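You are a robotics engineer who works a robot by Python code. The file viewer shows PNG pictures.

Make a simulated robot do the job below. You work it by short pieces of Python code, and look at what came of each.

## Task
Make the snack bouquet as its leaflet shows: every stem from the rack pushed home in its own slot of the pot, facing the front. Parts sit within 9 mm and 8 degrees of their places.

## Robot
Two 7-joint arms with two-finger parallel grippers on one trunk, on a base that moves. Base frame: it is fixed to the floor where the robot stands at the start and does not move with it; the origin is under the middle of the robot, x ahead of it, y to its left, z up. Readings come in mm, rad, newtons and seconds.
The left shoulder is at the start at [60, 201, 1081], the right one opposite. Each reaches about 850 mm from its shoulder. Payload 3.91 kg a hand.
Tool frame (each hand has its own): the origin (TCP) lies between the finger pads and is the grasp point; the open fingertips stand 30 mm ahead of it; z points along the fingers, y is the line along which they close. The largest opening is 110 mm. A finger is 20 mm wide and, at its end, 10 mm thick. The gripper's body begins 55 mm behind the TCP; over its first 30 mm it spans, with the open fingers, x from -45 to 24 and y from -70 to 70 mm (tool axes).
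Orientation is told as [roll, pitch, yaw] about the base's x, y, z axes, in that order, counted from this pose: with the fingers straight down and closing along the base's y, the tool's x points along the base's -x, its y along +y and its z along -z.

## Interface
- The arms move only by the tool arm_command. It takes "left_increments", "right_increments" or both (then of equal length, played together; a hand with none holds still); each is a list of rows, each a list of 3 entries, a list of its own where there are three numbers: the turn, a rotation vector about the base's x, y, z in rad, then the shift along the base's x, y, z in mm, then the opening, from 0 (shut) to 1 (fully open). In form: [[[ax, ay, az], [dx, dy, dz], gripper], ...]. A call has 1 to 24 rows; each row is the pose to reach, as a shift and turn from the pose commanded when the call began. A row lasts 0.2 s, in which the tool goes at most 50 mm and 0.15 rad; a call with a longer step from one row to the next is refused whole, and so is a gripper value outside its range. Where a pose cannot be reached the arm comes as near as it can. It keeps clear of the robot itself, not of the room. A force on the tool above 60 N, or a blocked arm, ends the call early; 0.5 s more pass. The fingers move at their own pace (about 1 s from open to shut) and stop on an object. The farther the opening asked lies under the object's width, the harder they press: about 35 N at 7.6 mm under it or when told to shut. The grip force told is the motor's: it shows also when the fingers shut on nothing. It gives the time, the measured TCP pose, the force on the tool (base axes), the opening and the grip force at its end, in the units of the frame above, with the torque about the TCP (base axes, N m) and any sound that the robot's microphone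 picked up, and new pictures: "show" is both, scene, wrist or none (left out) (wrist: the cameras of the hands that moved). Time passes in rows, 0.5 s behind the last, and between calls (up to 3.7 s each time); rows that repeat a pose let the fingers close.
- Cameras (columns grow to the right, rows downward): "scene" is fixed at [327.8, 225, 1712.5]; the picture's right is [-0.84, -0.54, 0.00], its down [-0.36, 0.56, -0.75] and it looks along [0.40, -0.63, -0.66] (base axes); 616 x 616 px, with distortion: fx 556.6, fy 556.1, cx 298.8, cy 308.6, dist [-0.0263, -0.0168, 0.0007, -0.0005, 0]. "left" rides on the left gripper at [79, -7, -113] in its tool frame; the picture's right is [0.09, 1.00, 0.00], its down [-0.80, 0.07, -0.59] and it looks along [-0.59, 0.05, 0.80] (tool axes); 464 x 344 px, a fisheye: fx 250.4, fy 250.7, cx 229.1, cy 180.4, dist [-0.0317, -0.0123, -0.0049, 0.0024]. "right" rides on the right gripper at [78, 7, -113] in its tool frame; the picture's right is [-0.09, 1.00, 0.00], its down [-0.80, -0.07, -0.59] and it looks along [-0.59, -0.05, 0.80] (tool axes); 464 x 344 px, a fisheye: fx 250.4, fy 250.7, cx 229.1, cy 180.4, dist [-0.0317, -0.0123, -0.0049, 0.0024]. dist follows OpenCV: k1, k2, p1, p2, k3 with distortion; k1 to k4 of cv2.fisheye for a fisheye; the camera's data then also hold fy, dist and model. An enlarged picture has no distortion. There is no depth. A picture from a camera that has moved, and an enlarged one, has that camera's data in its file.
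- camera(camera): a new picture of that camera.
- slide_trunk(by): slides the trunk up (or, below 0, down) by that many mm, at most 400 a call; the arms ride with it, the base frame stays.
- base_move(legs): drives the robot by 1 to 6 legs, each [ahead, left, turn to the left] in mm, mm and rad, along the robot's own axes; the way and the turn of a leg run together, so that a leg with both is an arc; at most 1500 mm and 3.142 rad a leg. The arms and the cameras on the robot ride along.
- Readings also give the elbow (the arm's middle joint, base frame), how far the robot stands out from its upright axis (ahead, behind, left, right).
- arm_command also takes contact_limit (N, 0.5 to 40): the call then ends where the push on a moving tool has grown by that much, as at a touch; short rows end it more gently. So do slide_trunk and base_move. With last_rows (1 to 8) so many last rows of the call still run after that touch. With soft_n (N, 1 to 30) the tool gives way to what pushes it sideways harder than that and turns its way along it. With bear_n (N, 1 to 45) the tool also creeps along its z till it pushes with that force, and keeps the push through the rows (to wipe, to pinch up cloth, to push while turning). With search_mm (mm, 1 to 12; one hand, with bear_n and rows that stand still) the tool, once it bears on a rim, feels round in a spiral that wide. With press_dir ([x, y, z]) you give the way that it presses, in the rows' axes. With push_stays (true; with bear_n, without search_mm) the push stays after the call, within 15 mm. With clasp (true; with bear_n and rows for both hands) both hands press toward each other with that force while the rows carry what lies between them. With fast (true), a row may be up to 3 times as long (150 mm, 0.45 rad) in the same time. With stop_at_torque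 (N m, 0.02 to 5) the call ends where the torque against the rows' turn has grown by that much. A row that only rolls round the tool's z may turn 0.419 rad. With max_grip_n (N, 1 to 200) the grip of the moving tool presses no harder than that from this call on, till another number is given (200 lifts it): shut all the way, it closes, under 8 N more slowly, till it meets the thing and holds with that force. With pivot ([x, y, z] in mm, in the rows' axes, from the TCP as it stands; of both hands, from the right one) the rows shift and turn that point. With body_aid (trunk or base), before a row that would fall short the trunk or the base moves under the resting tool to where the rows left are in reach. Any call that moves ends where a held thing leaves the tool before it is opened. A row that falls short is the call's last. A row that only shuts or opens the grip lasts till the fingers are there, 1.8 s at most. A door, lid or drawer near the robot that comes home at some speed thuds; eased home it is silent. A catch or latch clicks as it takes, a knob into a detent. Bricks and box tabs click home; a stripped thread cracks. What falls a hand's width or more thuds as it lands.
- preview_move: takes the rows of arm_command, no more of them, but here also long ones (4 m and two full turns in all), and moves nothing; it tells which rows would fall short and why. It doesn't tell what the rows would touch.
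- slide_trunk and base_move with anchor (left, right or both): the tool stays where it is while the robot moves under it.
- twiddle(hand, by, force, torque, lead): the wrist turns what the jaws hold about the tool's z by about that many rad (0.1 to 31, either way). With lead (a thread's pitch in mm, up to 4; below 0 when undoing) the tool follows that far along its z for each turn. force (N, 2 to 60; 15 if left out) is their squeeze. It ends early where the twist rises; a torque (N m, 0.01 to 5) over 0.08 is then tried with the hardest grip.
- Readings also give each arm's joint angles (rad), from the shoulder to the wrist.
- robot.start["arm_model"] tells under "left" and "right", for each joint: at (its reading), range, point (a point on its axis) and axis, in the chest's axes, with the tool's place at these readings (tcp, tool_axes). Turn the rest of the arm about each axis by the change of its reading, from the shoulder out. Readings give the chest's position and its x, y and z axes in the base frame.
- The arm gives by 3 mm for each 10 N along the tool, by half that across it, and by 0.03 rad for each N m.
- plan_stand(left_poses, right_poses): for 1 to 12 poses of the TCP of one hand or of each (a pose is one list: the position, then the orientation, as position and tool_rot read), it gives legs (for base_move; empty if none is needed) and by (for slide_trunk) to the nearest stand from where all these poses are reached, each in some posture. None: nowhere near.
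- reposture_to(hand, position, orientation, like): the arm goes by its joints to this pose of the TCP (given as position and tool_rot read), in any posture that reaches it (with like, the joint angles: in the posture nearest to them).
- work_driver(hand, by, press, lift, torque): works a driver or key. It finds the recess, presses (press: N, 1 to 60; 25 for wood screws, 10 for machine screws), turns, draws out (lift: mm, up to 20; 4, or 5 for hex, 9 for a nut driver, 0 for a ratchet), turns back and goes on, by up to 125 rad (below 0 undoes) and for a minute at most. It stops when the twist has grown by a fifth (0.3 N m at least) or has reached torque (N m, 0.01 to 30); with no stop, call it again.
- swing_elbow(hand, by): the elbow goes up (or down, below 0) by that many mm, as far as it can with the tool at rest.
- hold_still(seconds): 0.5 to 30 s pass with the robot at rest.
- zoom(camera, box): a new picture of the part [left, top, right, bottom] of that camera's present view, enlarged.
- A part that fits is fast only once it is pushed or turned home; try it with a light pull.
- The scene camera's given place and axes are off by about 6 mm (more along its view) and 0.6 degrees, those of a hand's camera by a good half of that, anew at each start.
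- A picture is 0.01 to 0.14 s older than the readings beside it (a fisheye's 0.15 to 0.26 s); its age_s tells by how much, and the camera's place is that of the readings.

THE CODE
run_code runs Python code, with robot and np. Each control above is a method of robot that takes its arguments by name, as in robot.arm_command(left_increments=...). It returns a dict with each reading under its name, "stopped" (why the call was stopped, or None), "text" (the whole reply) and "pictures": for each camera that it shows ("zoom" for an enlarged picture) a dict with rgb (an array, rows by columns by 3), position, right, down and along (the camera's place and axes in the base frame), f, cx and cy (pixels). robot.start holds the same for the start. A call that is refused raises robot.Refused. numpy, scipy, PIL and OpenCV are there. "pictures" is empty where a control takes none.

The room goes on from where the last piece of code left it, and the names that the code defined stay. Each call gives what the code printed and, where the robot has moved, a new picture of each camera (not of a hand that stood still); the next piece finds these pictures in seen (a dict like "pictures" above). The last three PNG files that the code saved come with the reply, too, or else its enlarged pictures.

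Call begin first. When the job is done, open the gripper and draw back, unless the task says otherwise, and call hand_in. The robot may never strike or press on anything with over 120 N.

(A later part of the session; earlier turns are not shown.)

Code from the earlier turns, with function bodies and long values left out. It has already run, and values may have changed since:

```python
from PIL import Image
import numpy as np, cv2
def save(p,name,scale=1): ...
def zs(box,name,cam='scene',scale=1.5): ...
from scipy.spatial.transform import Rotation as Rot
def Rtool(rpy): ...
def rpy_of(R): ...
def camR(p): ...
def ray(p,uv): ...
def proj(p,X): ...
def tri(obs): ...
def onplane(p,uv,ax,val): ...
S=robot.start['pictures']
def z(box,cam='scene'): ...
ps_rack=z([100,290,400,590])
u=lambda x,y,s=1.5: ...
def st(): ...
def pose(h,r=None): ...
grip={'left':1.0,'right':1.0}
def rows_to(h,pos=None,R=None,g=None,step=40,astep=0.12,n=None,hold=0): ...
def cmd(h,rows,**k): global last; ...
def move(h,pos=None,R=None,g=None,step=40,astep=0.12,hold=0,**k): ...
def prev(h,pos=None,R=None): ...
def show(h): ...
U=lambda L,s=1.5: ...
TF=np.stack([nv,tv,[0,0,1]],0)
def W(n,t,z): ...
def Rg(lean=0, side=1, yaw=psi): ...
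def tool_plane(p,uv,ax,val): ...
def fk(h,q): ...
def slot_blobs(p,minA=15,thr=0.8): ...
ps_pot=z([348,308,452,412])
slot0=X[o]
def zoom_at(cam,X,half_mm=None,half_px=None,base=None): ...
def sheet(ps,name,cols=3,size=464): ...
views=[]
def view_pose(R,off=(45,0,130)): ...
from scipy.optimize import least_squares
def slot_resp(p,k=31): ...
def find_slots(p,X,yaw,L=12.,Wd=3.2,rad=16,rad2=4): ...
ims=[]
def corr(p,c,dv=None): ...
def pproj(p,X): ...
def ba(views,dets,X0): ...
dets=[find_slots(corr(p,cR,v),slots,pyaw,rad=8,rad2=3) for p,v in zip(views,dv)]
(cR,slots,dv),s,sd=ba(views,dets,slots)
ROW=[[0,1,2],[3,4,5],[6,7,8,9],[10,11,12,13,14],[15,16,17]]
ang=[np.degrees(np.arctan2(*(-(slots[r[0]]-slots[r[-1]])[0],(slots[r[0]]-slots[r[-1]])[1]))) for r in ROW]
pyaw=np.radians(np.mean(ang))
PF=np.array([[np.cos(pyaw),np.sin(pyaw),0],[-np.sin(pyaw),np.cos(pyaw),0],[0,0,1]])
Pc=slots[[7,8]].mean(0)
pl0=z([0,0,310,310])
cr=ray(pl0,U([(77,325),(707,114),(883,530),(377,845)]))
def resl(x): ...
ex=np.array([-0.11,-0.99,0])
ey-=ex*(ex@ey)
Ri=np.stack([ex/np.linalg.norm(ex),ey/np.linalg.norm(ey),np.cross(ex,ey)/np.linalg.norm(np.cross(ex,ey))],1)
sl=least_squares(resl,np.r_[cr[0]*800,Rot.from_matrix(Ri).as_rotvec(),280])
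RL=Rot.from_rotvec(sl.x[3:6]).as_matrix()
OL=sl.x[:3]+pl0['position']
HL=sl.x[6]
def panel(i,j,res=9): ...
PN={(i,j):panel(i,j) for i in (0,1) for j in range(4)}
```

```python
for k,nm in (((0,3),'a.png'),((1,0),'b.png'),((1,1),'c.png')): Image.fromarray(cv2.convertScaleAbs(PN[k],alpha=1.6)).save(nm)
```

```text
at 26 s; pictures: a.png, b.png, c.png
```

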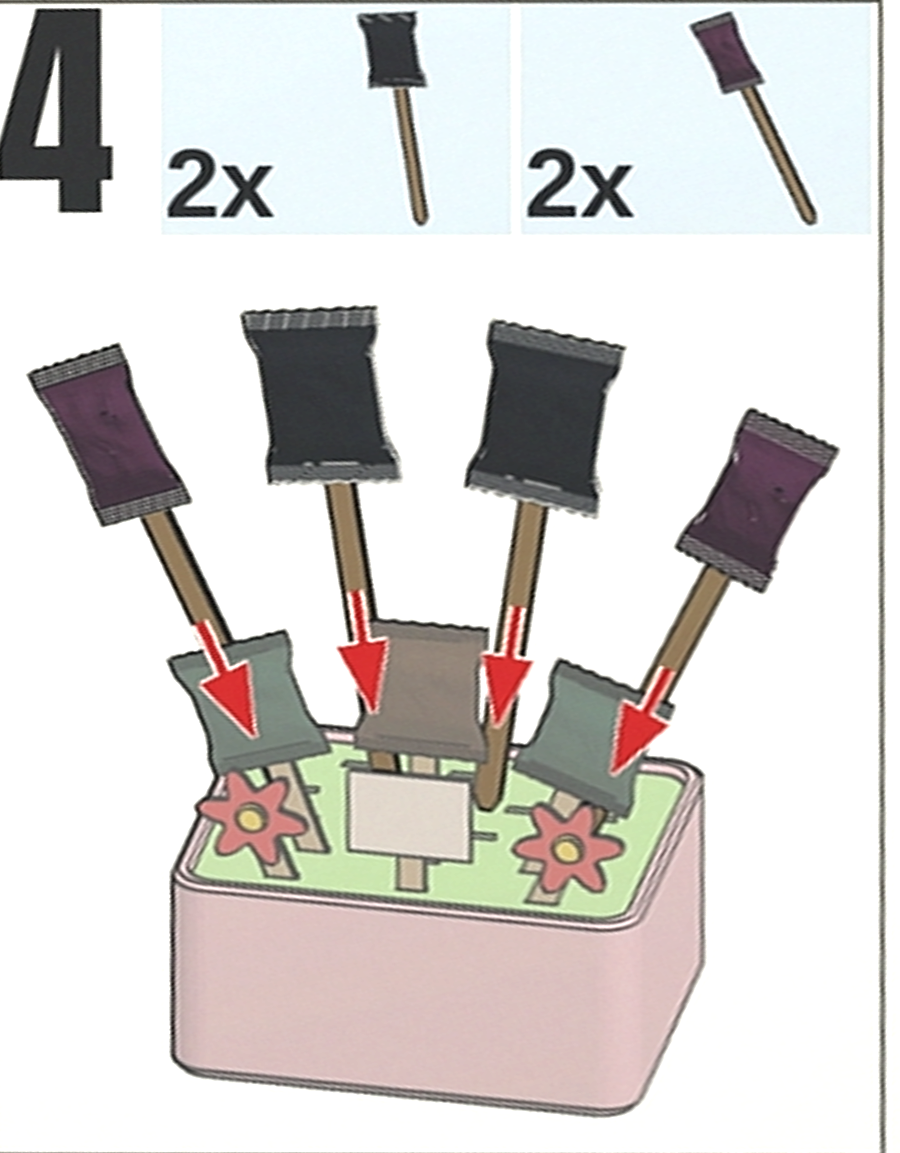

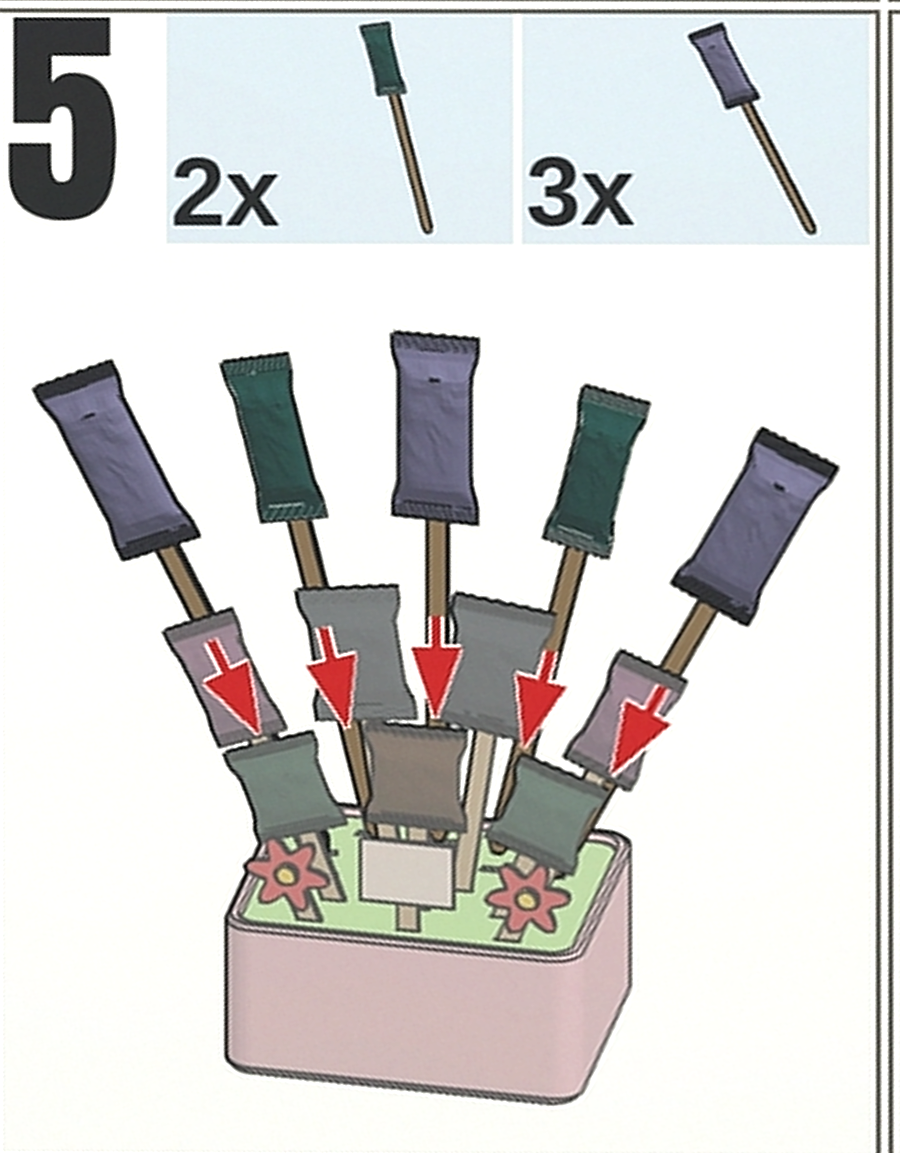

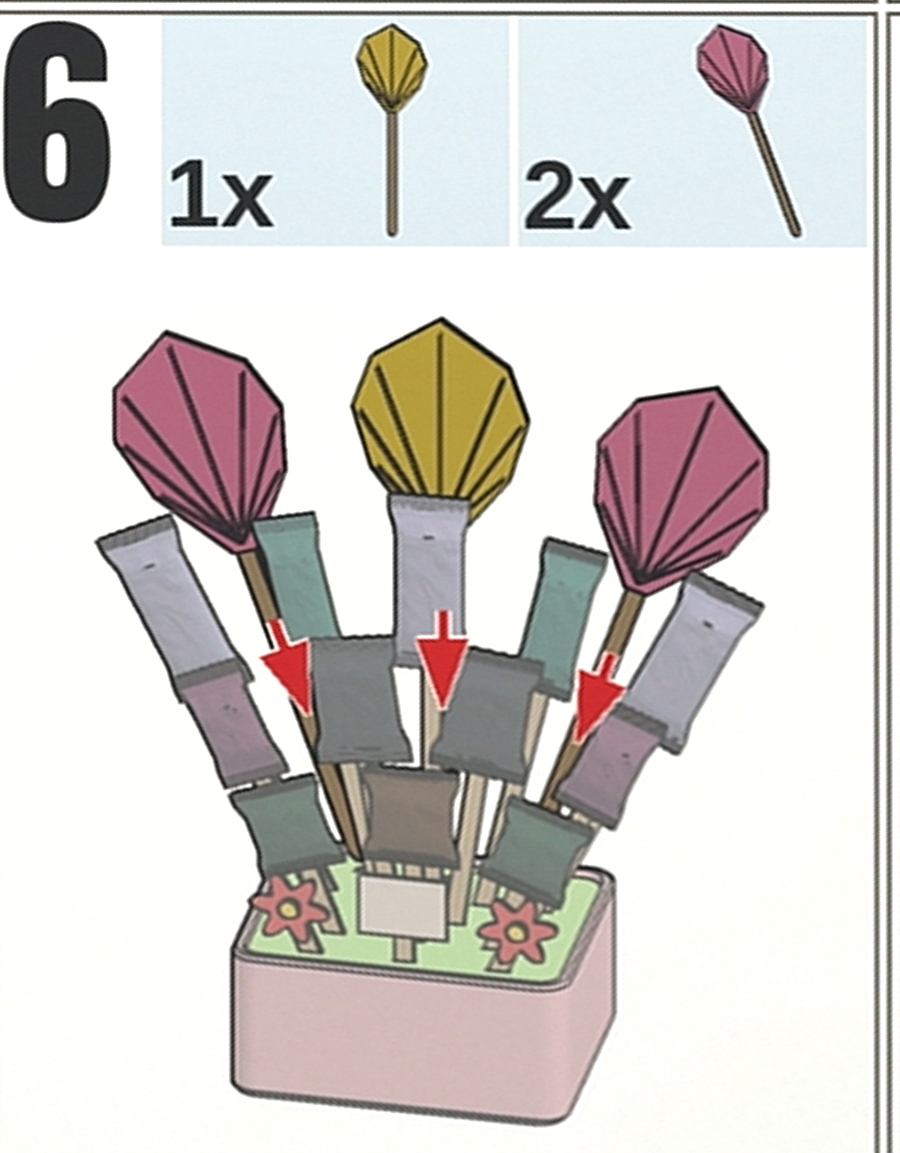

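```python
for k,nm in (((1,2),'a.png'),((1,3),'b.png')): Image.fromarray(cv2.convertScaleAbs(PN[k],alpha=1.6)).save(nm)
```

```text
at 26 s; pictures: a.png, b.png
```

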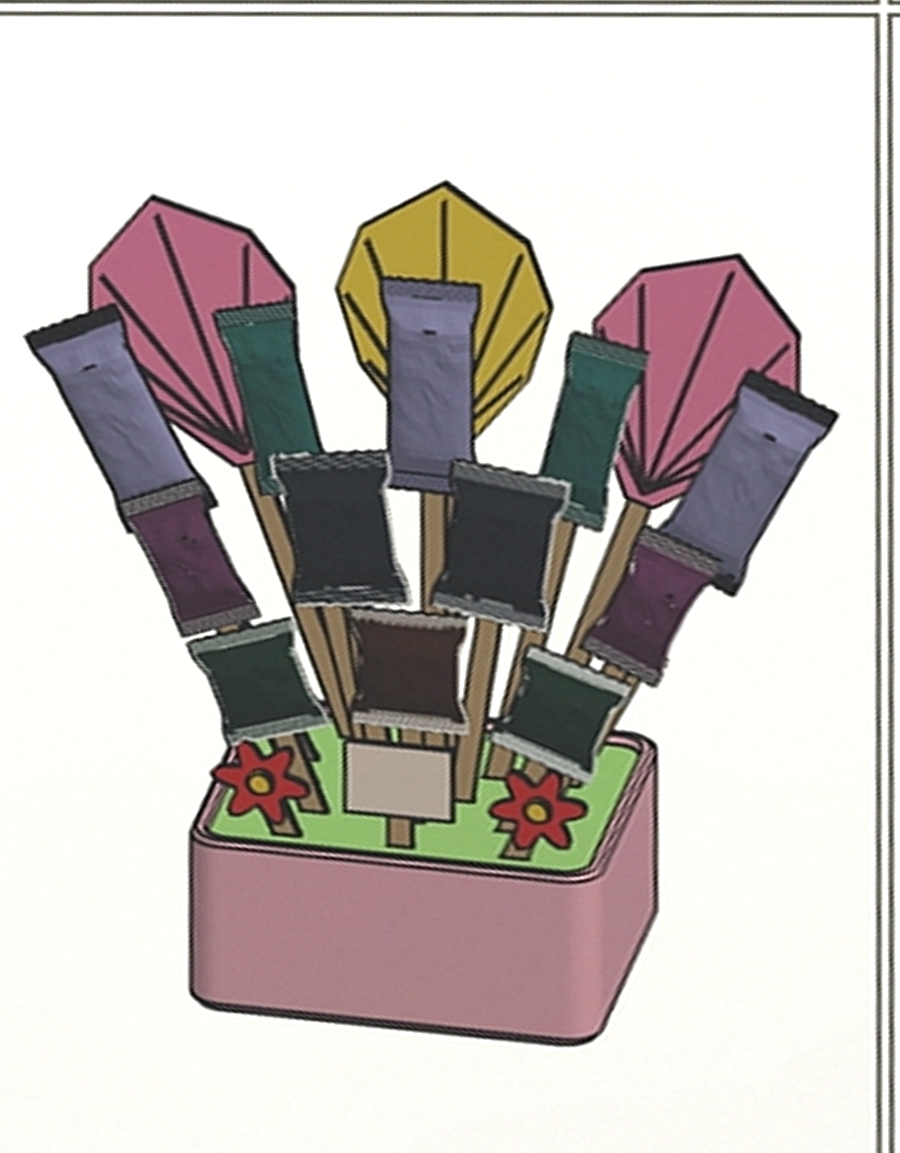

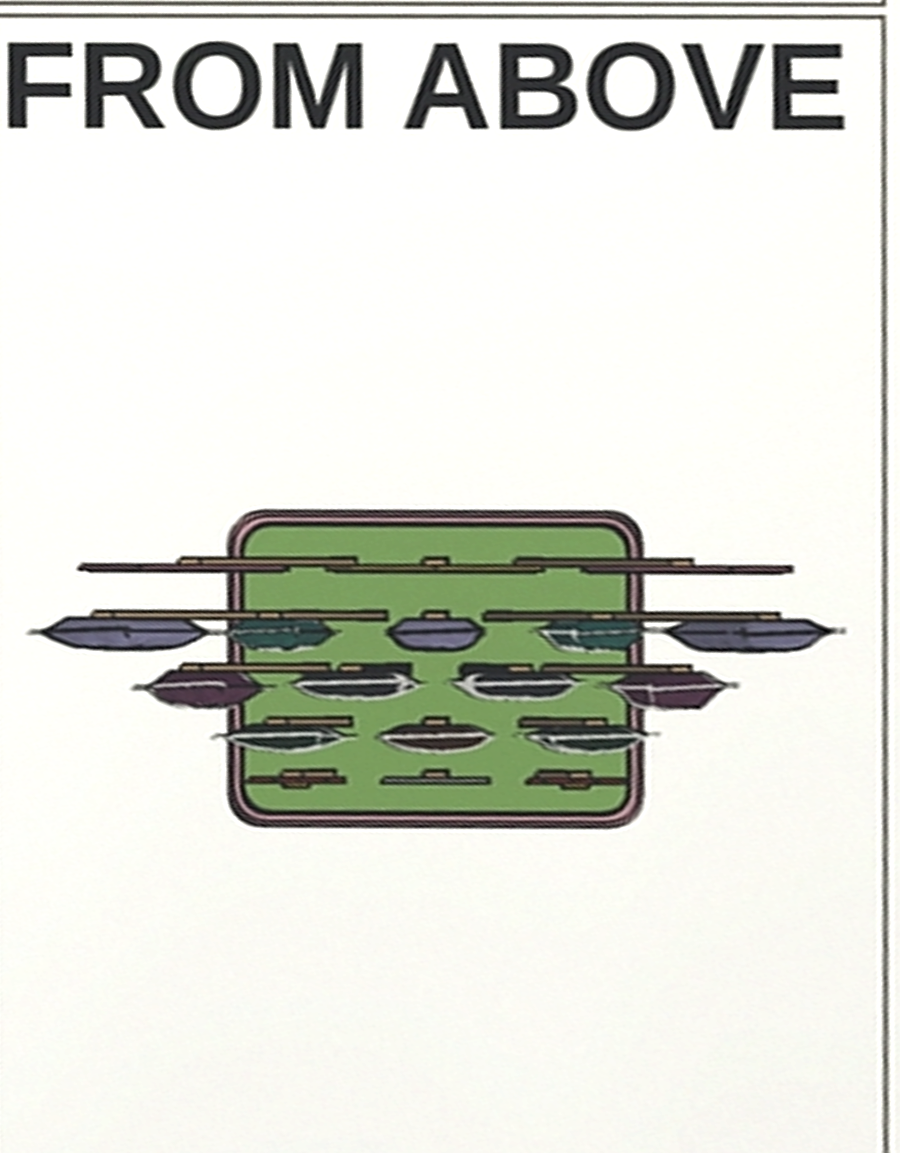

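```python
SLOT_NT=[(-46.3,49.05),(-46.3,0),(-46.3,-49.05),(-23.15,42.1),(-23.15,0),(-23.15,-42.1),(0,51.45),(0,16.25),(0,-16.25),(0,-51.45),(23.15,56.35),(23.15,26.7),(23.15,0),(23.15,-26.7),(23.15,-56.35),(46.3,39.8),(46.3,0),(46.3,-39.8)]
LEAN=[np.degrees(np.arctan(t/115.3)) for n,t in SLOT_NT]; print(np.array(LEAN))
def Rv(pitch,yaw): return Rtool([0,-np.radians(pitch),np.radians(yaw)])
move('right',[600,-560,1180],Rv(0,-8)); show('right')
rv=[(W(620,-200,1170),Rv(30,10)),(W(600,-80,1150),Rv(35,-10)),(W(620,20,1170),Rv(30,-25))]
for p_,R_ in rv: print(p_,prev('right',p_,R_))
```

```text
[ 23.05   0.   -23.05  20.06   0.   -20.06  24.05   8.02  -8.02 -24.05  26.05  13.04   0.   -13.04 -26.05  19.04   0.   -19.04]
right pos [ 599.3 -558.2 1181.3] rpy [ 0.2 -0.2 -8.4] F [0.0, -0.5, -0.2] w 109.5 gf 0.1 q [0.211, -0.159, -0.6, 1.663, -0.332, 1.351, -0.129]
[ 575.85 -304.62 1170.  ] every row is in reach
[ 576.99 -182.97 1150.  ] every row is in reach
[ 614.05  -87.97 1170.  ] every row is in reach
at 28 s; pictures: scene, right
```

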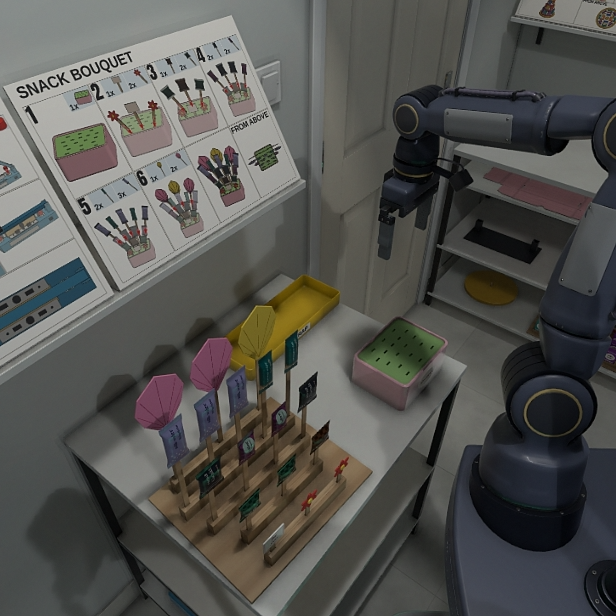

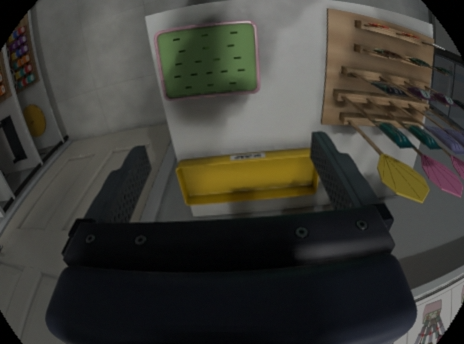

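```python
rviews=[]
def rack_shots():
    b=robot.camera(camera='right')['pictures']['right']
    return [corr(b,cR),corr(robot.zoom(camera='right',box=[112,0,352,240])['pictures']['zoom'],cR)]+[corr(robot.zoom(camera='right',box=bx)['pictures']['zoom'],cR) for bx in ([100,0,232,132],[230,0,362,132],[100,95,232,227],[230,95,362,227])]
for p_,R_ in rv:
    move('right',p_,R_,hold=1); last=robot.hold_still(seconds=0.5); show('right'); rviews.append(rack_shots())
sheet([v[1] for v in rviews],'a.png',size=600)
```

```text
right pos [ 576.2 -304.7 1168.4] rpy [ -0.3 -30.3  10.2] F [0.6, 0.1, -0.7] w 109.5 gf 0.0 q [0.051, -0.377, 0.124, 2.262, -0.648, 0.846, 0.656]
right pos [ 578.1 -183.5 1152. ] rpy [ -0.1 -34.8  -9.9] F [0.0, -0.2, -0.2] w 109.5 gf 0.1 q [0.019, 0.124, 0.616, 2.133, -1.058, 1.182, 1.765]
right pos [ 612.2  -90.5 1166. ] rpy [  0.1 -30.  -25. ] F [-0.6, -0.2, -0.5] w 109.5 gf 0.1 q [-0.155, 0.503, 0.576, 1.676, -1.051, 1.497, 1.95]
at 34 s; pictures: scene, right, a.png
```

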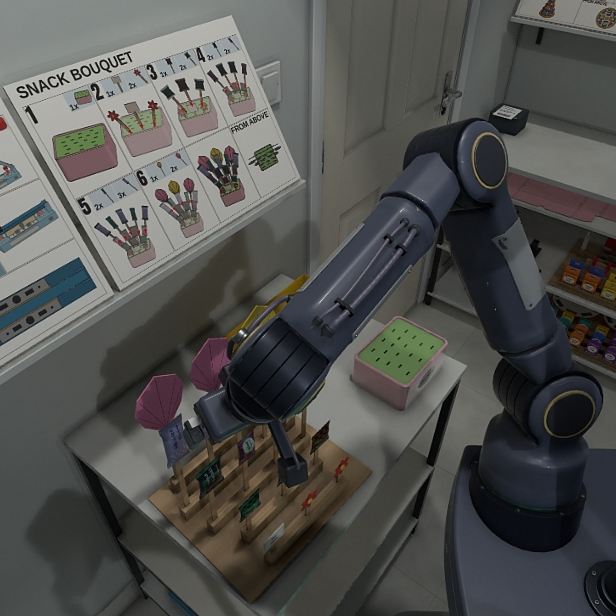

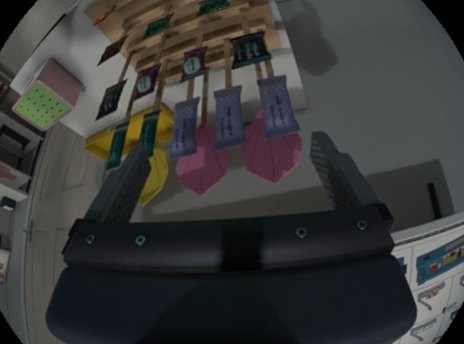

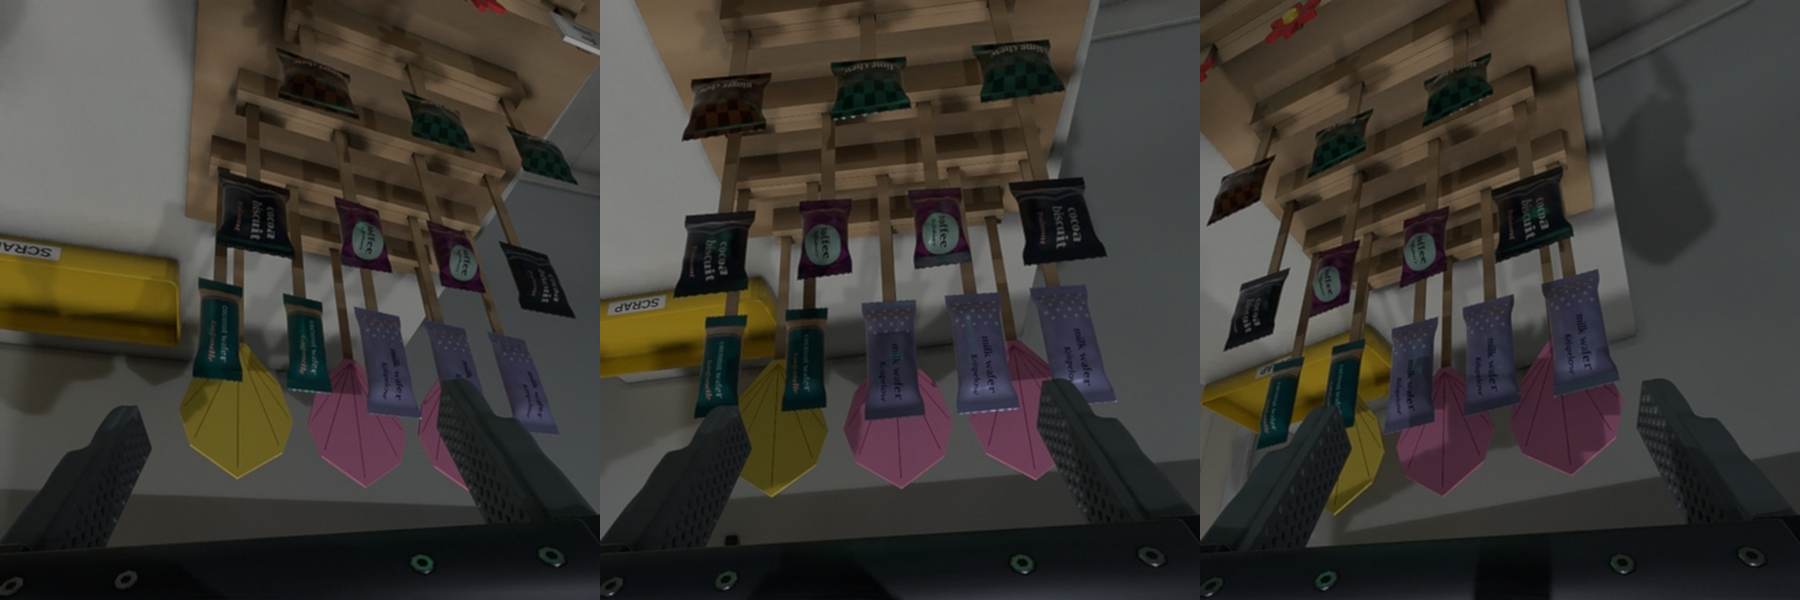

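```python
for p_,R_ in [(W(620,0,1100),Rv(8,-25)),(W(610,-170,1080),Rv(8,0))]:
    move('right',p_,R_,hold=1); last=robot.hold_still(seconds=0.5); show('right'); rviews.append(rack_shots())
sheet([v[1] for v in rviews[3:]],'a.png',cols=2,size=900)
s_=600/464
def T3(L,s=s_,off=600): 
    X,e=tri([(rviews[int(x//off)][1],u(x%off,y,s)) for x,y in L]); return TF@X,e
print('yellow',T3([(238,478),(772,497)])); print('pinkM',T3([(366,488),(902,488),(1442,496)])); print('pinkL',T3([(1035,480),(1573,474)]))
print('v3 top corners',T3([(367,412),(864,418),(1383,433)]),T3([(925,419),(1434,425)]))
print('v2 top corners',T3([(957,413),(1466,414)]),T3([(1019,412),(1520,404)]))
print('v1 top corners',T3([(560,435),(1117,401),(1619,385)]))
print('t top corners',T3([(192,377),(693,417),(1256,447)]),T3([(286,389),(781,411)]),T3([(333,393),(827,410)]))
print('k2',T3([(215,246),(673,297),(1224,349)]),T3([(296,259),(749,291),(1274,336)]))
print('k1',T3([(521,303),(1024,264),(1499,258)]),T3([(575,319),(1107,258),(1575,237)]))
print('p2',T3([(343,262),(798,278),(1303,318)]),T3([(392,271),(853,274),(1349,303)]))
print('p1',T3([(442,285),(914,267),(1401,287)]),T3([(487,293),(970,265),(1448,273)]))
```

```text
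right pos [ 611.1 -104.6 1102. ] rpy [ -0.1  -8.  -24.8] F [0.1, -0.1, 0.5] w 109.5 gf 0.0 q [0.087, 0.518, 0.609, 1.714, -0.778, 1.271, 1.759]
right pos [ 569.7 -276.9 1080. ] rpy [-0.1 -8.1 -0.5] F [0.1, 0.3, 0.5] w 109.5 gf 0.1 q [0.546, -0.005, 0.571, 2.197, -0.548, 0.901, 0.857]
yellow (array([ 802.32, -190.11, 1104.03]), [0.4, 0.4])
pinkM (array([ 800.98,  -84.6 , 1104.66]), [0.9, 1.1, 1.0])
pinkL (array([ 803.55,   21.96, 1103.81]), [1.0, 1.0])
v3 top corners (array([ 743.19, -105.98, 1069.3 ]), [0.9, 1.1, 0.7]) (array([ 739.94,  -62.63, 1074.29]), [0.3, 0.3])
v2 top corners (array([ 744.51,  -39.86, 1068.87]), [0.8, 0.8]) (array([ 739.51,    1.08, 1073.95]), [1.0, 1.0])
v1 top corners (array([ 743.37,   66.05, 1071.43]), [0.6, 1.4, 1.3])
t top corners (array([ 742.49, -230.15, 1057.29]), [1.5, 0.3, 1.7]) (array([ 745.73, -165.72, 1056.96]), [0.3, 0.3]) (array([ 742.75, -131.74, 1059.16]), [1.1, 1.1])
k2 (array([ 690.75, -222.74,  995.53]), [1.6, 0.1, 1.7]) (array([ 689.29, -171.57,  997.84]), [0.7, 0.8, 0.6])
k1 (array([693.2 ,   6.41, 991.81]), [0.9, 1.8, 1.0]) (array([692.19,  55.75, 996.35]), [0.7, 0.8, 0.9])
p2 (array([ 685.28, -139.85,  995.4 ]), [1.2, 2.4, 1.6]) (array([ 687.85, -103.69,  992.66]), [0.9, 1.5, 0.6])
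p1 (array([690.03, -63.55, 991.46]), [0.7, 0.3, 0.4]) (array([688.91, -28.08, 993.84]), [0.7, 0.8, 0.2])
at 39 s; pictures: scene, right, a.png
```

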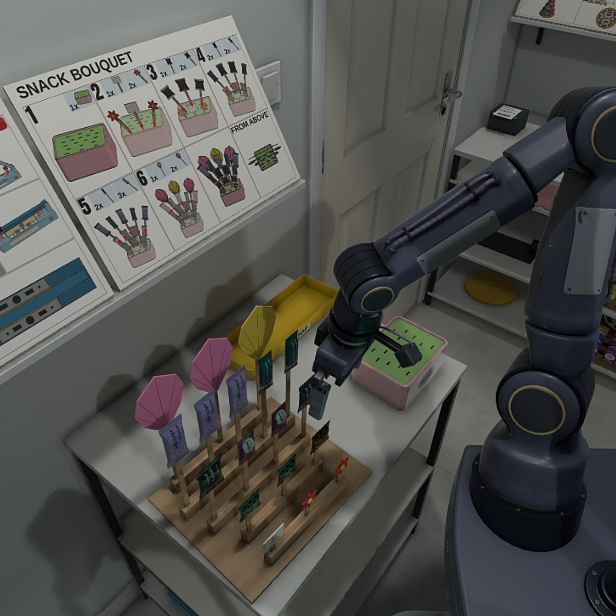

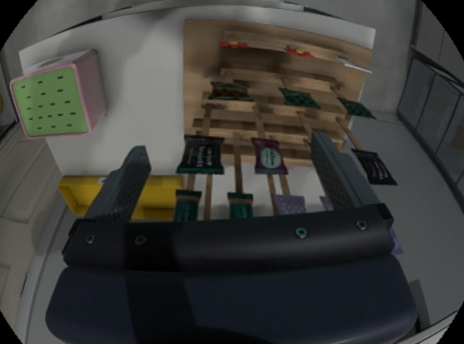

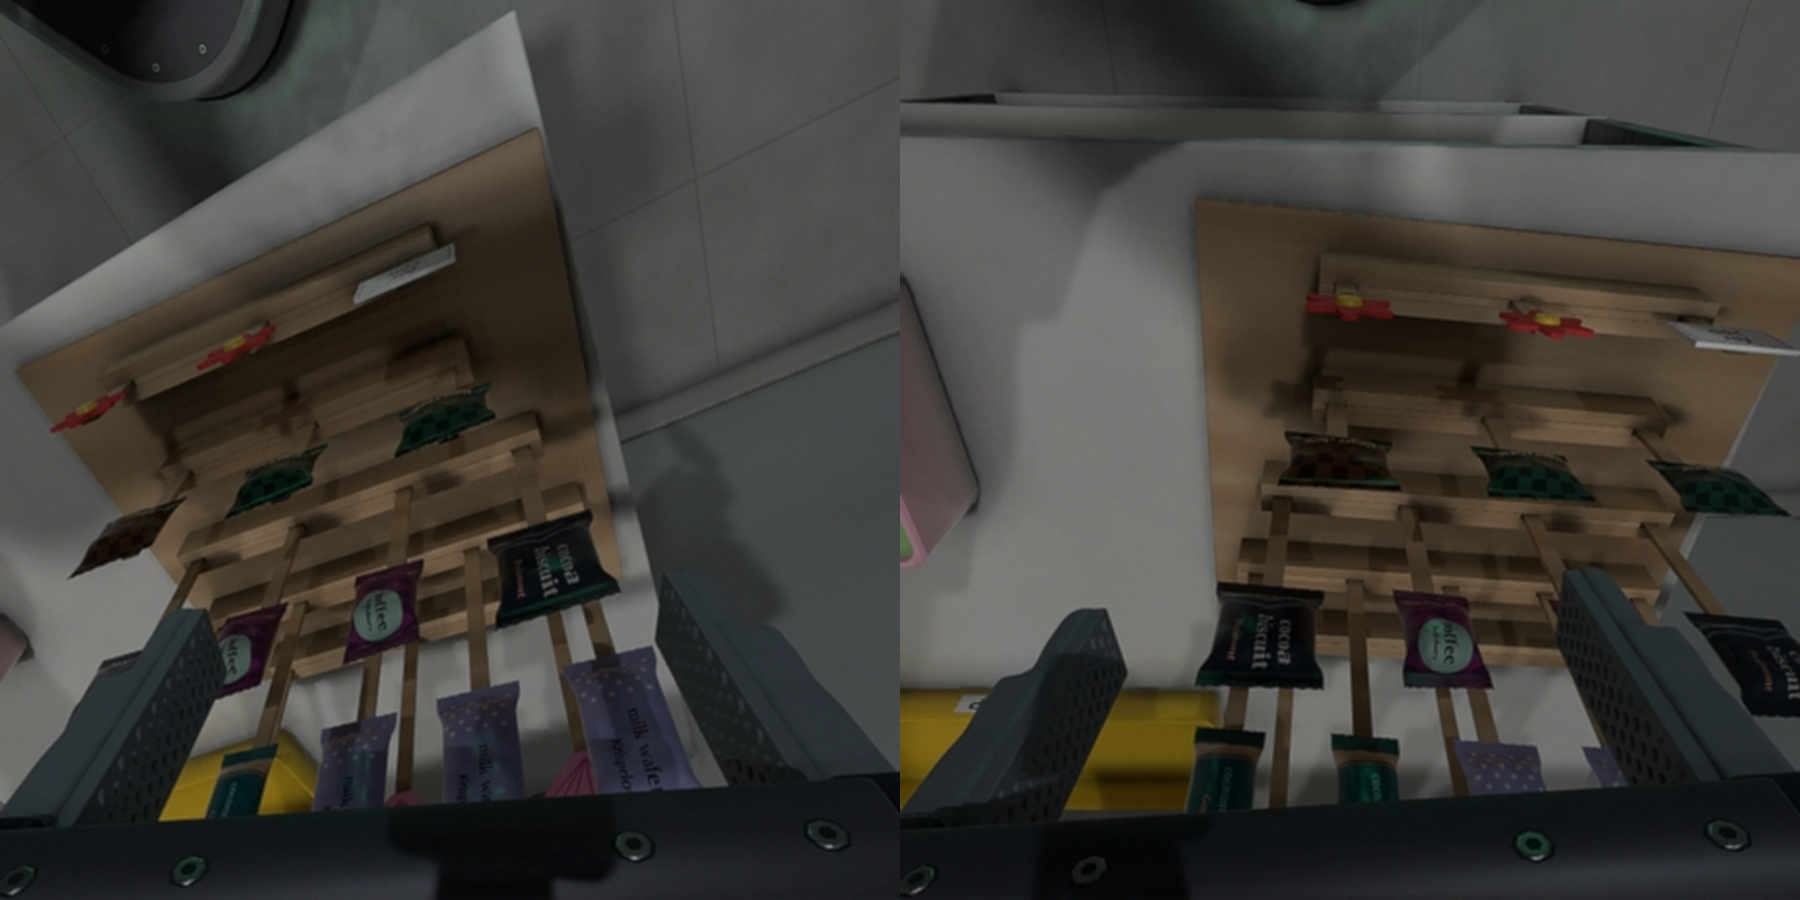

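```python
def T4(L):
    X,e=tri([(rviews[3+int(x//900)][1],u(x%900,y,900/464)) for x,y in L]); return TF@X,e
print('board FR',T4([(17,371),(1196,199)]))
print('flR',T4([(87,407),(1349,299)]),'flM',T4([(234,345),(1548,319)]))
print('card top R',T4([(356,304),(1693,347)]))
print('brown',T4([(68,578),(1279,483)]),T4([(152,546),(1403,490)]))
print('g2',T4([(226,516),(1489,495)]),T4([(312,484),(1597,501)]))
print('g1',T4([(395,457),(1701,510)]),T4([(496,417),(1789,515)]))
print('rail1 L top front',T4([(435,229),(1718,303)]))
print('p2 base',T4([(296,526),(1407,507)]),'p1 base',T4([(403,489),(1530,516)]),'k1 base',T4([(522,449),(1648,526)]),'k2 base',T4([(199,563),(1281,498)]))
# scene calibration
dS=find_slots(ps_pot,slot0,pyaw,rad=6,rad2=3)
ps_r2=ps_rack
pts=[(W(802.3,-190.1,1104),u(485,49)),(W(801,-84.6,1104.7),u(342,149)),(W(803.5,22,1103.8),u(171,264)),(TF.T@T4([(87,407),(1349,299)])[0],u(745,540)),(TF.T@T4([(234,345),(1548,319)])[0],u(647,644))]
def rs(c):
    q=corr(ps_pot,c); r=[(pproj(q,slots[list(dS)])-np.array(list(dS.values()))).ravel()/3,c[:3]/10,c[3:]/0.02]
    q=corr(ps_r2,c); r+=[(pproj(q,[p for p,_ in pts])-np.array([v for _,v in pts])).ravel()/2]
    return np.concatenate(r)
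ss=least_squares(rs,np.zeros(6)); cS=ss.x; print(cS[:3],np.degrees(cS[3:]),ss.fun[:36]*3,ss.fun[-10:]*2)
```

```text
board FR (array([ 565.05, -241.35,  790.68]), [0.4, 0.4])
flR (array([ 583.4 , -167.18,  872.21]), [0.3, 0.3]) flM (array([584.14, -82.43, 874.87]), [0.4, 0.4])
card top R (array([587.51, -20.82, 884.1 ]), [0.0, 0.0])
brown (array([ 634.74, -192.07,  937.64]), [0.2, 0.2]) (array([ 633.88, -142.17,  938.48]), [0.4, 0.4])
g2 (array([ 636.05, -105.08,  931.79]), [0.3, 0.3]) (array([635.03, -59.97, 933.47]), [0.1, 0.1])
g1 (array([633.09, -19.3 , 940.68]), [0.7, 0.7]) (array([635.85,  24.41, 932.69]), [0.1, 0.1])
rail1 L top front (array([583.57,  17.28, 817.95]), [0.0, 0.0])
p2 base (array([ 698.4 , -121.18,  825.76]), [0.3, 0.3]) p1 base (array([698.43, -46.44, 827.01]), [0.2, 0.2]) k1 base (array([701.  ,  28.9 , 824.58]), [0.3, 0.3]) k2 base (array([ 699.71, -196.62,  824.29]), [0.6, 0.6])
[-4.   -6.41 -9.3 ] [-0.31  0.61  0.47] [-0.47  1.11  0.26  1.05  0.88  0.79 -0.5   0.72 -0.07  0.62  0.69  0.35 -0.46  0.32 -0.14  0.3   0.06  0.07  0.62 -0.11 -0.7  -0.08 -0.4  -0.13 -0.26 -0.27
  0.1  -0.38  0.65 -0.38 -0.57 -0.43 -0.42 -0.69  0.24 -0.94] [-0.7  -0.89 -0.9  -0.05 -0.54  0.36  1.44  0.79  1.36 -2.5 ]
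at 39 s; pictures: none, as the robot has not moved
```

```python
ryaw=np.radians(-10.4); RR=Rg(0,1,ryaw)
def settle(h,pos,R,tol=0.35,atol=0.003,it=3,**k):
    for i in range(it):
        p0,Rc=pose(h); e=np.linalg.norm(p0-pos); a=Rot.from_matrix(R@Rc.T).magnitude()
        if e<tol and a<atol: break
        r=cmd(h,rows_to(h,pos,R,hold=1),**k)
        if r['stopped']: return r
    return last
move('right',W(589,-120,1080),RR,g=20/110); show('right')
move('right',W(589,2,1080),RR); move('right',W(589,2,930),RR); show('right')
settle('right',W(589,2,930),RR); show('right'); print(TF@pose('right')[0])
ph=corr(robot.zoom(camera='right',box=[170,50,290,170])['pictures']['zoom'],cR); save(ph,'a.png',1.5)
psn=corr(zoom_at('scene',W(589,2,890),half_px=51),cS); save(psn,'b.png')
```

```text
right pos [ 560.7 -219.4 1080.1] rpy [ 0.2  0.  80. ] F [0.0, 0.3, -0.5] w 19.6 gf 0.0 q [0.534, 0.213, 0.766, 2.068, -0.555, 1.079, -0.349]
right pos [ 578.1 -101.7  927.9] rpy [ 0.2  0.1 79.8] F [0.4, -0.1, 0.0] w 19.6 gf 0.1 q [0.192, 0.843, 0.531, 1.895, -1.033, 0.888, 0.159]
right pos [580.6 -99.9 932.1] rpy [-0.3 -0.1 79.8] F [-0.4, 0.0, 0.4] w 19.6 gf 0.0 q [0.188, 0.833, 0.534, 1.894, -1.028, 0.892, 0.157]
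[589.13   2.44 932.1 ]
at 46 s; pictures: scene, right, a.png, b.png
```

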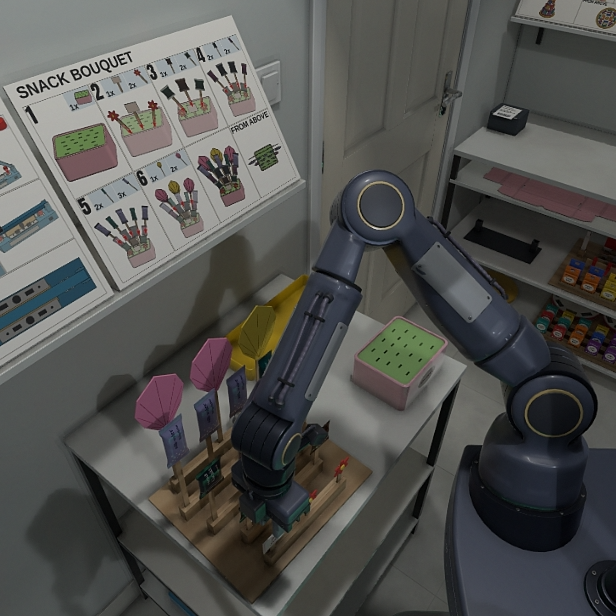

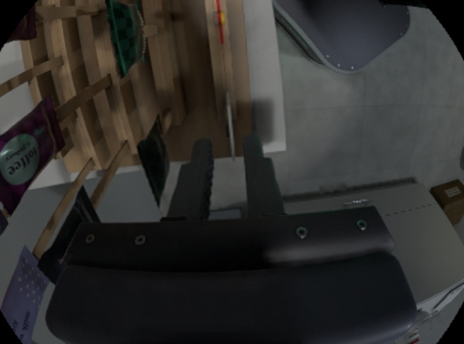

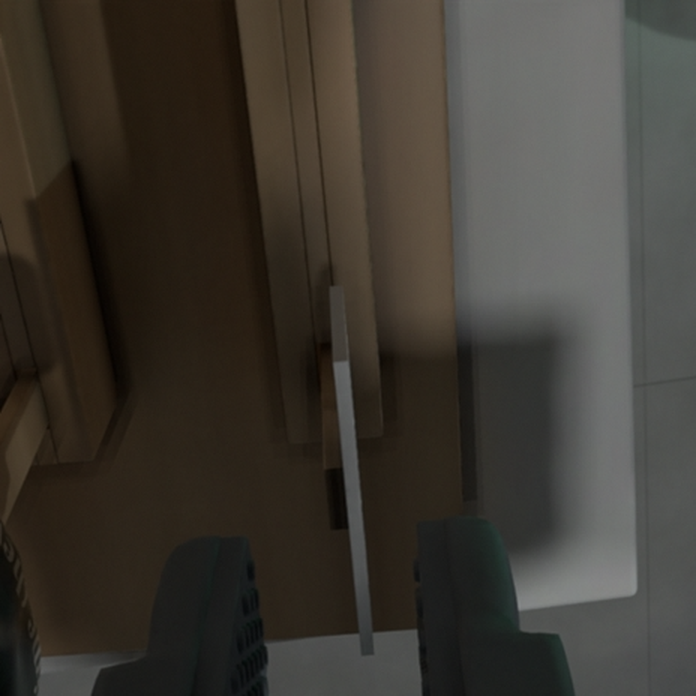

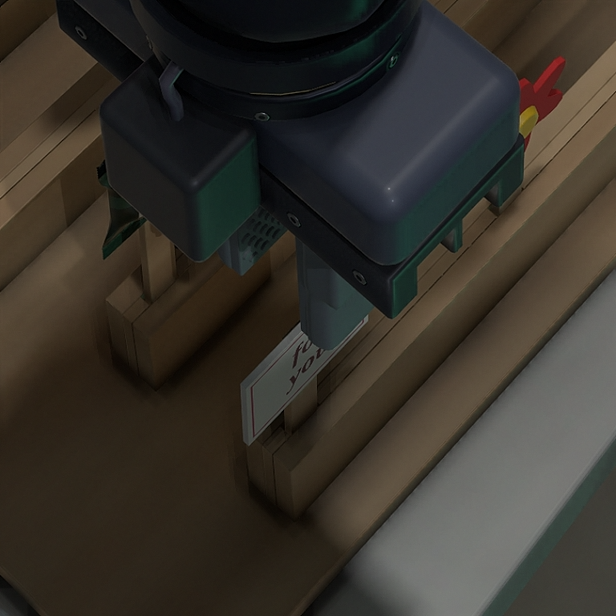

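```python
p0,Rc=pose('right')
print('rail',tool_plane(psn,[(398,320),(521,180),(388,292),(57,25)],2,-55))
print('card top',(onplane(ph,U([(342,362),(366,654)]),2,884))@TF.T,'stick top',onplane(ph,U([(335,469),(338,529)]),2,877)@TF.T)
print('elbow',TF@last['right_elbow'])
def step(d,w=(0,0,0),n=1,hold=1,h='right',**k):
    rows=[[(np.array(w)*(i+1)/n).tolist(),(np.array(d)*(i+1)/n).tolist(),grip[h]] for i in range(n)]
    return cmd(h,rows+[rows[-1]]*hold,**k)
for d in [(1,0,0),(1,0,0),(1,0,0),(-1,0,0),(-1,0,0),(-1,0,0),(0,0,0),(0,1,0),(0,1,0),(0,-1,0),(0,-1,0),(0,0,1),(0,0,1),(0,0,-1),(0,0,-1),(0,0,-1),(0,0,0)]:
    step(TF.T@np.array(d,float)); print(d,TF@pose('right')[0],np.degrees(last['right_tool_rot']),last['chest position'],last['right_force'])
```

```text
rail [[-21.14  55.06 -55.  ]
 [ 23.58  53.43 -55.  ]
 [-17.8   48.83 -55.  ]
 [-22.64 -57.92 -55.  ]]
card top [[588.49 -19.28 884.  ]
 [589.25  26.55 884.  ]] stick top [[591.36  -1.17 877.  ]
 [591.88   8.47 877.  ]]
elbow [ 622.44 -241.18 1330.8 ]
(1, 0, 0) [589.11   2.54 932.  ] [-0.23 -0.11 79.76] [148.2, -211.9, 1135.7] [-0.1, -0.7, 0.7]
(1, 0, 0) [591.02   2.67 931.3 ] [-0.23 -0.11 79.76] [148.2, -211.9, 1135.7] [-0.6, -0.2, 0.1]
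(1, 0, 0) [591.83   2.1  931.9 ] [-0.23 -0.11 79.76] [148.2, -211.9, 1135.7] [0.2, 0.0, 1.1]
(-1, 0, 0) [591.01   1.55 931.6 ] [-0.23 -0.11 79.76] [148.2, -211.9, 1135.7] [0.4, 0.4, -0.8]
(-1, 0, 0) [589.52   3.12 932.1 ] [-0.23 -0.11 79.76] [148.2, -211.9, 1135.7] [-0.6, -0.6, 0.4]
(-1, 0, 0) [587.61   2.98 931.5 ] [-0.23 -0.11 79.76] [148.2, -211.9, 1135.7] [1.3, -0.2, 0.2]
(0, 0, 0) [587.61   2.98 931.5 ] [-0.23 -0.11 79.76] [148.2, -211.9, 1135.7] [0.2, 0.3, 0.4]
(0, 1, 0) [588.28   3.81 931.7 ] [-0.23 -0.11 79.76] [148.2, -211.9, 1135.7] [0.1, -0.4, 0.3]
(0, 1, 0) [588.83   4.72 932.2 ] [-0.23 -0.11 79.76] [148.2, -211.9, 1135.7] [-0.3, 0.0, 0.4]
(0, -1, 0) [588.9   2.6 930.8] [-0.23 -0.11 79.76] [148.2, -211.9, 1135.7] [0.5, -0.4, -0.3]
(0, -1, 0) [588.22   0.65 931.1 ] [-0.23 -0.11 79.76] [148.2, -211.9, 1135.7] [-0.5, 0.4, 0.8]
(0, 0, 1) [588.05   1.64 932.5 ] [-0.23 -0.11 79.76] [148.1, -211.9, 1135.7] [0.2, 0.3, 0.1]
(0, 0, 1) [589.39   2.08 934.3 ] [-0.23 -0.11 79.76] [148.2, -211.9, 1135.7] [-0.5, 0.2, -0.1]
(0, 0, -1) [589.28   1.55 933.2 ] [-0.23 -0.11 79.76] [148.2, -211.9, 1135.7] [0.2, 0.1, 0.0]
(0, 0, -1) [588.44   2.32 931.8 ] [-0.23 -0.11 79.76] [148.2, -211.9, 1135.7] [-0.7, -0.1, -0.5]
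(0, 0, -1) [587.71   2.39 931.6 ] [-0.23 -0.11 79.76] [148.2, -211.9, 1135.7] [-0.2, -0.2, -0.4]
(0, 0, 0) [587.7    2.49 931.6 ] [-0.23 -0.11 79.76] [148.2, -211.9, 1135.7] [0.0, 0.8, 0.3]
at 55 s; pictures: scene
```

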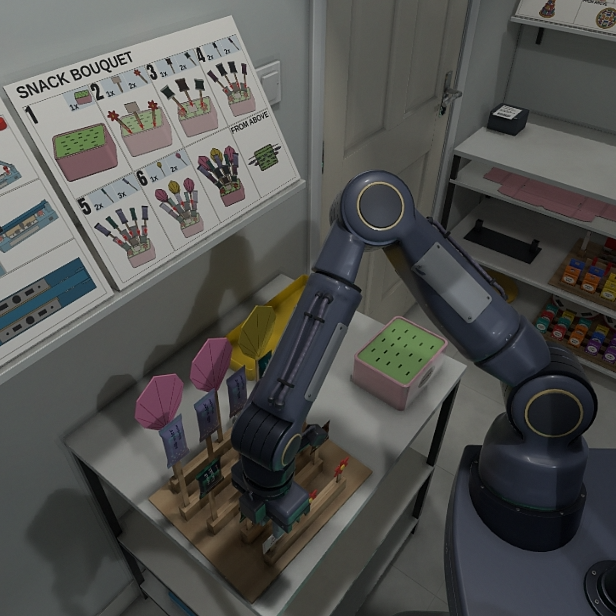

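```python
CP={'right':[W(588.5,2.1,930.9),pose('right')[1]],'left':list(pose('left'))}
def sync(h='right'): CP[h]=list(pose(h))
def rows_to(h,pos=None,R=None,g=None,step=40,astep=0.12,n=None,hold=0):
    p0,Rc=CP[h]
    d=np.zeros(3) if pos is None else np.array(pos,float)-p0
    w=np.zeros(3) if R is None else Rot.from_matrix(R@Rc.T).as_rotvec()
    if g is None: g=grip[h]
    N=n or int(max(1,np.ceil(np.linalg.norm(d)/step),np.ceil(np.linalg.norm(w)/astep)))
    rows=[[(w*(i+1)/N).tolist(),(d*(i+1)/N).tolist(),float(g)] for i in range(N)]
    return rows+[rows[-1]]*hold
def cmd(h,rows,filt=0.25,**k):
    global last
    r=robot.arm_command(**{h+'_increments':rows},**k); last=r; grip[h]=rows[-1][2]
    pm,Rm=pose(h)
    if r['stopped'] or any(a in k for a in('soft_n','bear_n')):
        if r['stopped']: print('STOPPED:',r['stopped'])
        sync(h); return r
    p=CP[h][0]+rows[-1][1]; R=Rot.from_rotvec(rows[-1][0]).as_matrix()@CP[h][1]
    if np.linalg.norm(pm-p)>5: print('OFF by',pm-p, r['text'][:0]); 
    if np.linalg.norm(r[h+'_force'])>3: filt=0
    CP[h]=[p+filt*(pm-p),Rot.from_rotvec(filt*Rot.from_matrix(Rm@R.T).as_rotvec()).as_matrix()@R]
    return r
def show(h='right'):
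    print(h,'ntz',TF@np.array(last[h+'_position']),'rpy',np.round(np.degrees(last[h+'_tool_rot']),1),'F',TF@np.array(last[h+'_force']),'T',last[h+'_ft_torque'],'w',last[h+'_width'],'gf',last[h+'_finger_force'],'elbow',TF@np.array(last[h+'_elbow']))
def setgrip(w,h='right',**k): return cmd(h,[[[0,0,0],[0,0,0],float(w/110)]]*2,filt=0,**k)
move('right',W(590.2,3.6,925),RR); show()
r=move('right',W(590.2,3.6,886),RR,step=8,contact_limit=4); show()
ph=corr(robot.zoom(camera='right',box=[170,70,290,190])['pictures']['zoom'],cR)
r=setgrip(0,max_grip_n=20); show(); print(r['text'])
ph2=corr(robot.zoom(camera='right',box=[170,70,290,190])['pictures']['zoom'],cR); sheet([ph,ph2],'a.png',cols=2,size=600)
```

```text
right ntz [589.43   5.33 925.  ] rpy [-0.1  0.  79.4] F [-0.04 -0.92 -0.8 ] T [0.0, 0.02, -0.03] w 19.6 gf 0.1 elbow [ 624.97 -235.96 1329.1 ]
right ntz [591.27   1.8  883.8 ] rpy [-0.1  0.1 79.4] F [-0.3  -0.05 -0.2 ] T [0.01, -0.03, 0.0] w 19.6 gf 0.0 elbow [ 635.92 -222.05 1309.1 ]
right ntz [590.93   2.55 885.9 ] rpy [-0.1  0.2 79.4] F [ 0.21 -1.18 -0.4 ] T [-0.05, -0.01, 0.01] w 4.1 gf 21.3 elbow [ 633.11 -217.06 1306.8 ]
clock: 59.9
left_position: [280.5, 207.5, 1221.3]
left_tool_rot: [0.001, 0.004, 0.512]
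left_force: [0.4, -0.4, 0.5]
left_mean force: [0.09, 0.23, -0.15]
left_ft_torque: [0.01, 0.01, 0.01]
left_width: 109.9
left_finger_force: 0.0
left_joint angles: [-0.405, -0.162, -0.321, 1.806, -0.401, 1.527, 0.113]
left_elbow: [-8.4, 83.0, 1437.7]
right_position: [582.4, -100.1, 885.9]
right_tool_rot: [-0.001, 0.004, 1.385]
right_force: [0.0, -1.2, -0.4]
right_mean force: [0.33, -0.06, 0.02]
right_ft_torque: [-0.05, -0.01, 0.01]
right_width: 4.1
right_finger_force: 21.3
right_joint angles: [0.168, 0.935, 0.443, 1.874, -1.115, 0.805, 0.216]
right_elbow: [585.8, -323.7, 1306.8]
right joints allow a turn about the tool's z of: [4.538, -3.316]
trunk travel left (down, up): [-579.0, 11.0]
robot x, y, heading: [148.7, -211.6, 0.51]
stands out: [493.0, 287.0, 402.0, 387.0]
chest position: [148.3, -211.9, 1135.7]
chest axes: [[0.8721, 0.4893, -0.0016], [-0.4893, 0.8721, -0.0003], [0.0012, 0.001, 1.0]]
at 60 s; pictures: scene, right, a.png
```

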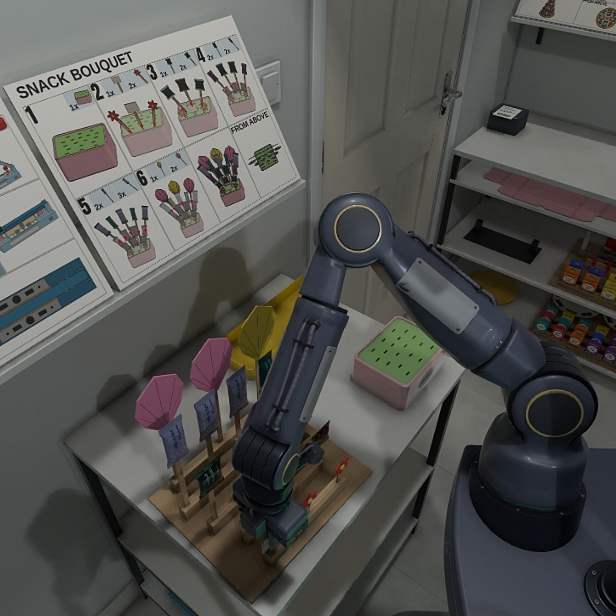

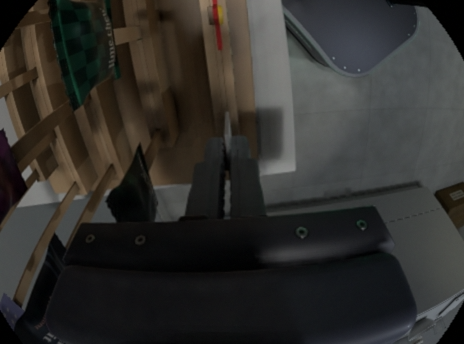

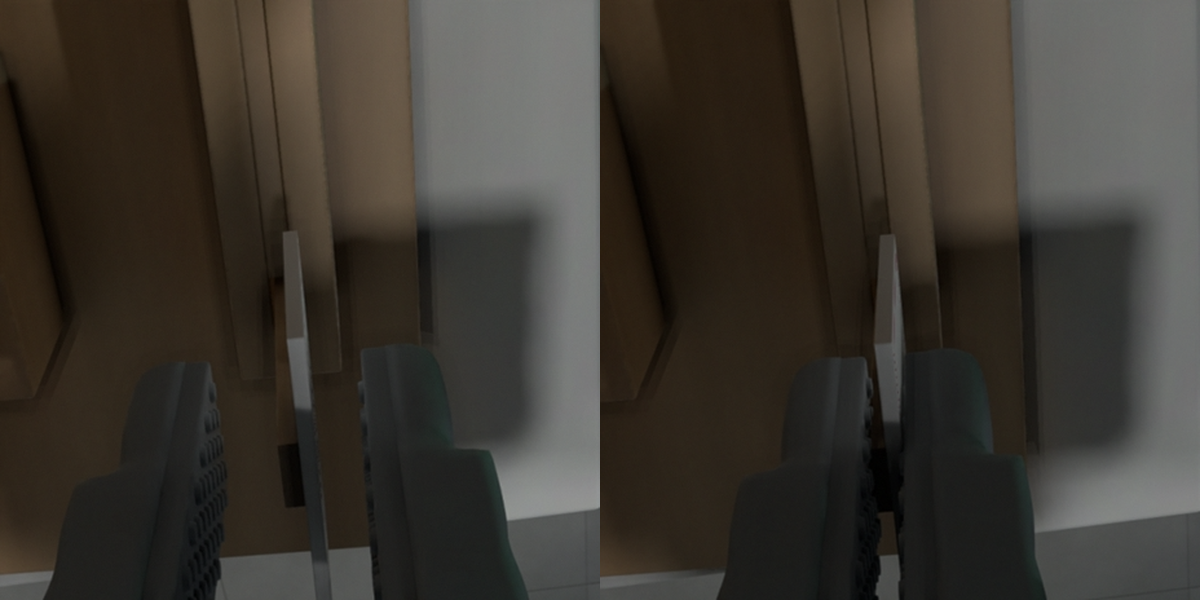

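```python
gz=886
r=move('right',CP['right'][0]+[0,0,45],step=5,contact_limit=10,hold=2); show()
ph=corr(robot.zoom(camera='right',box=[190,70,270,150])['pictures']['zoom'],cR)
psn=corr(zoom_at('scene',W(590,3,860),half_px=51),cS); sheet([ph,psn],'a.png',cols=2,size=700)
```

```text
right ntz [590.8    4.46 931.  ] rpy [ 0.   0.2 79.4] F [ 0.71 -0.59 -0.1 ] T [-0.04, 0.01, 0.0] w 4.1 gf 21.2 elbow [ 624.41 -240.83 1332.4 ]
at 62 s; pictures: scene, right, a.png
```

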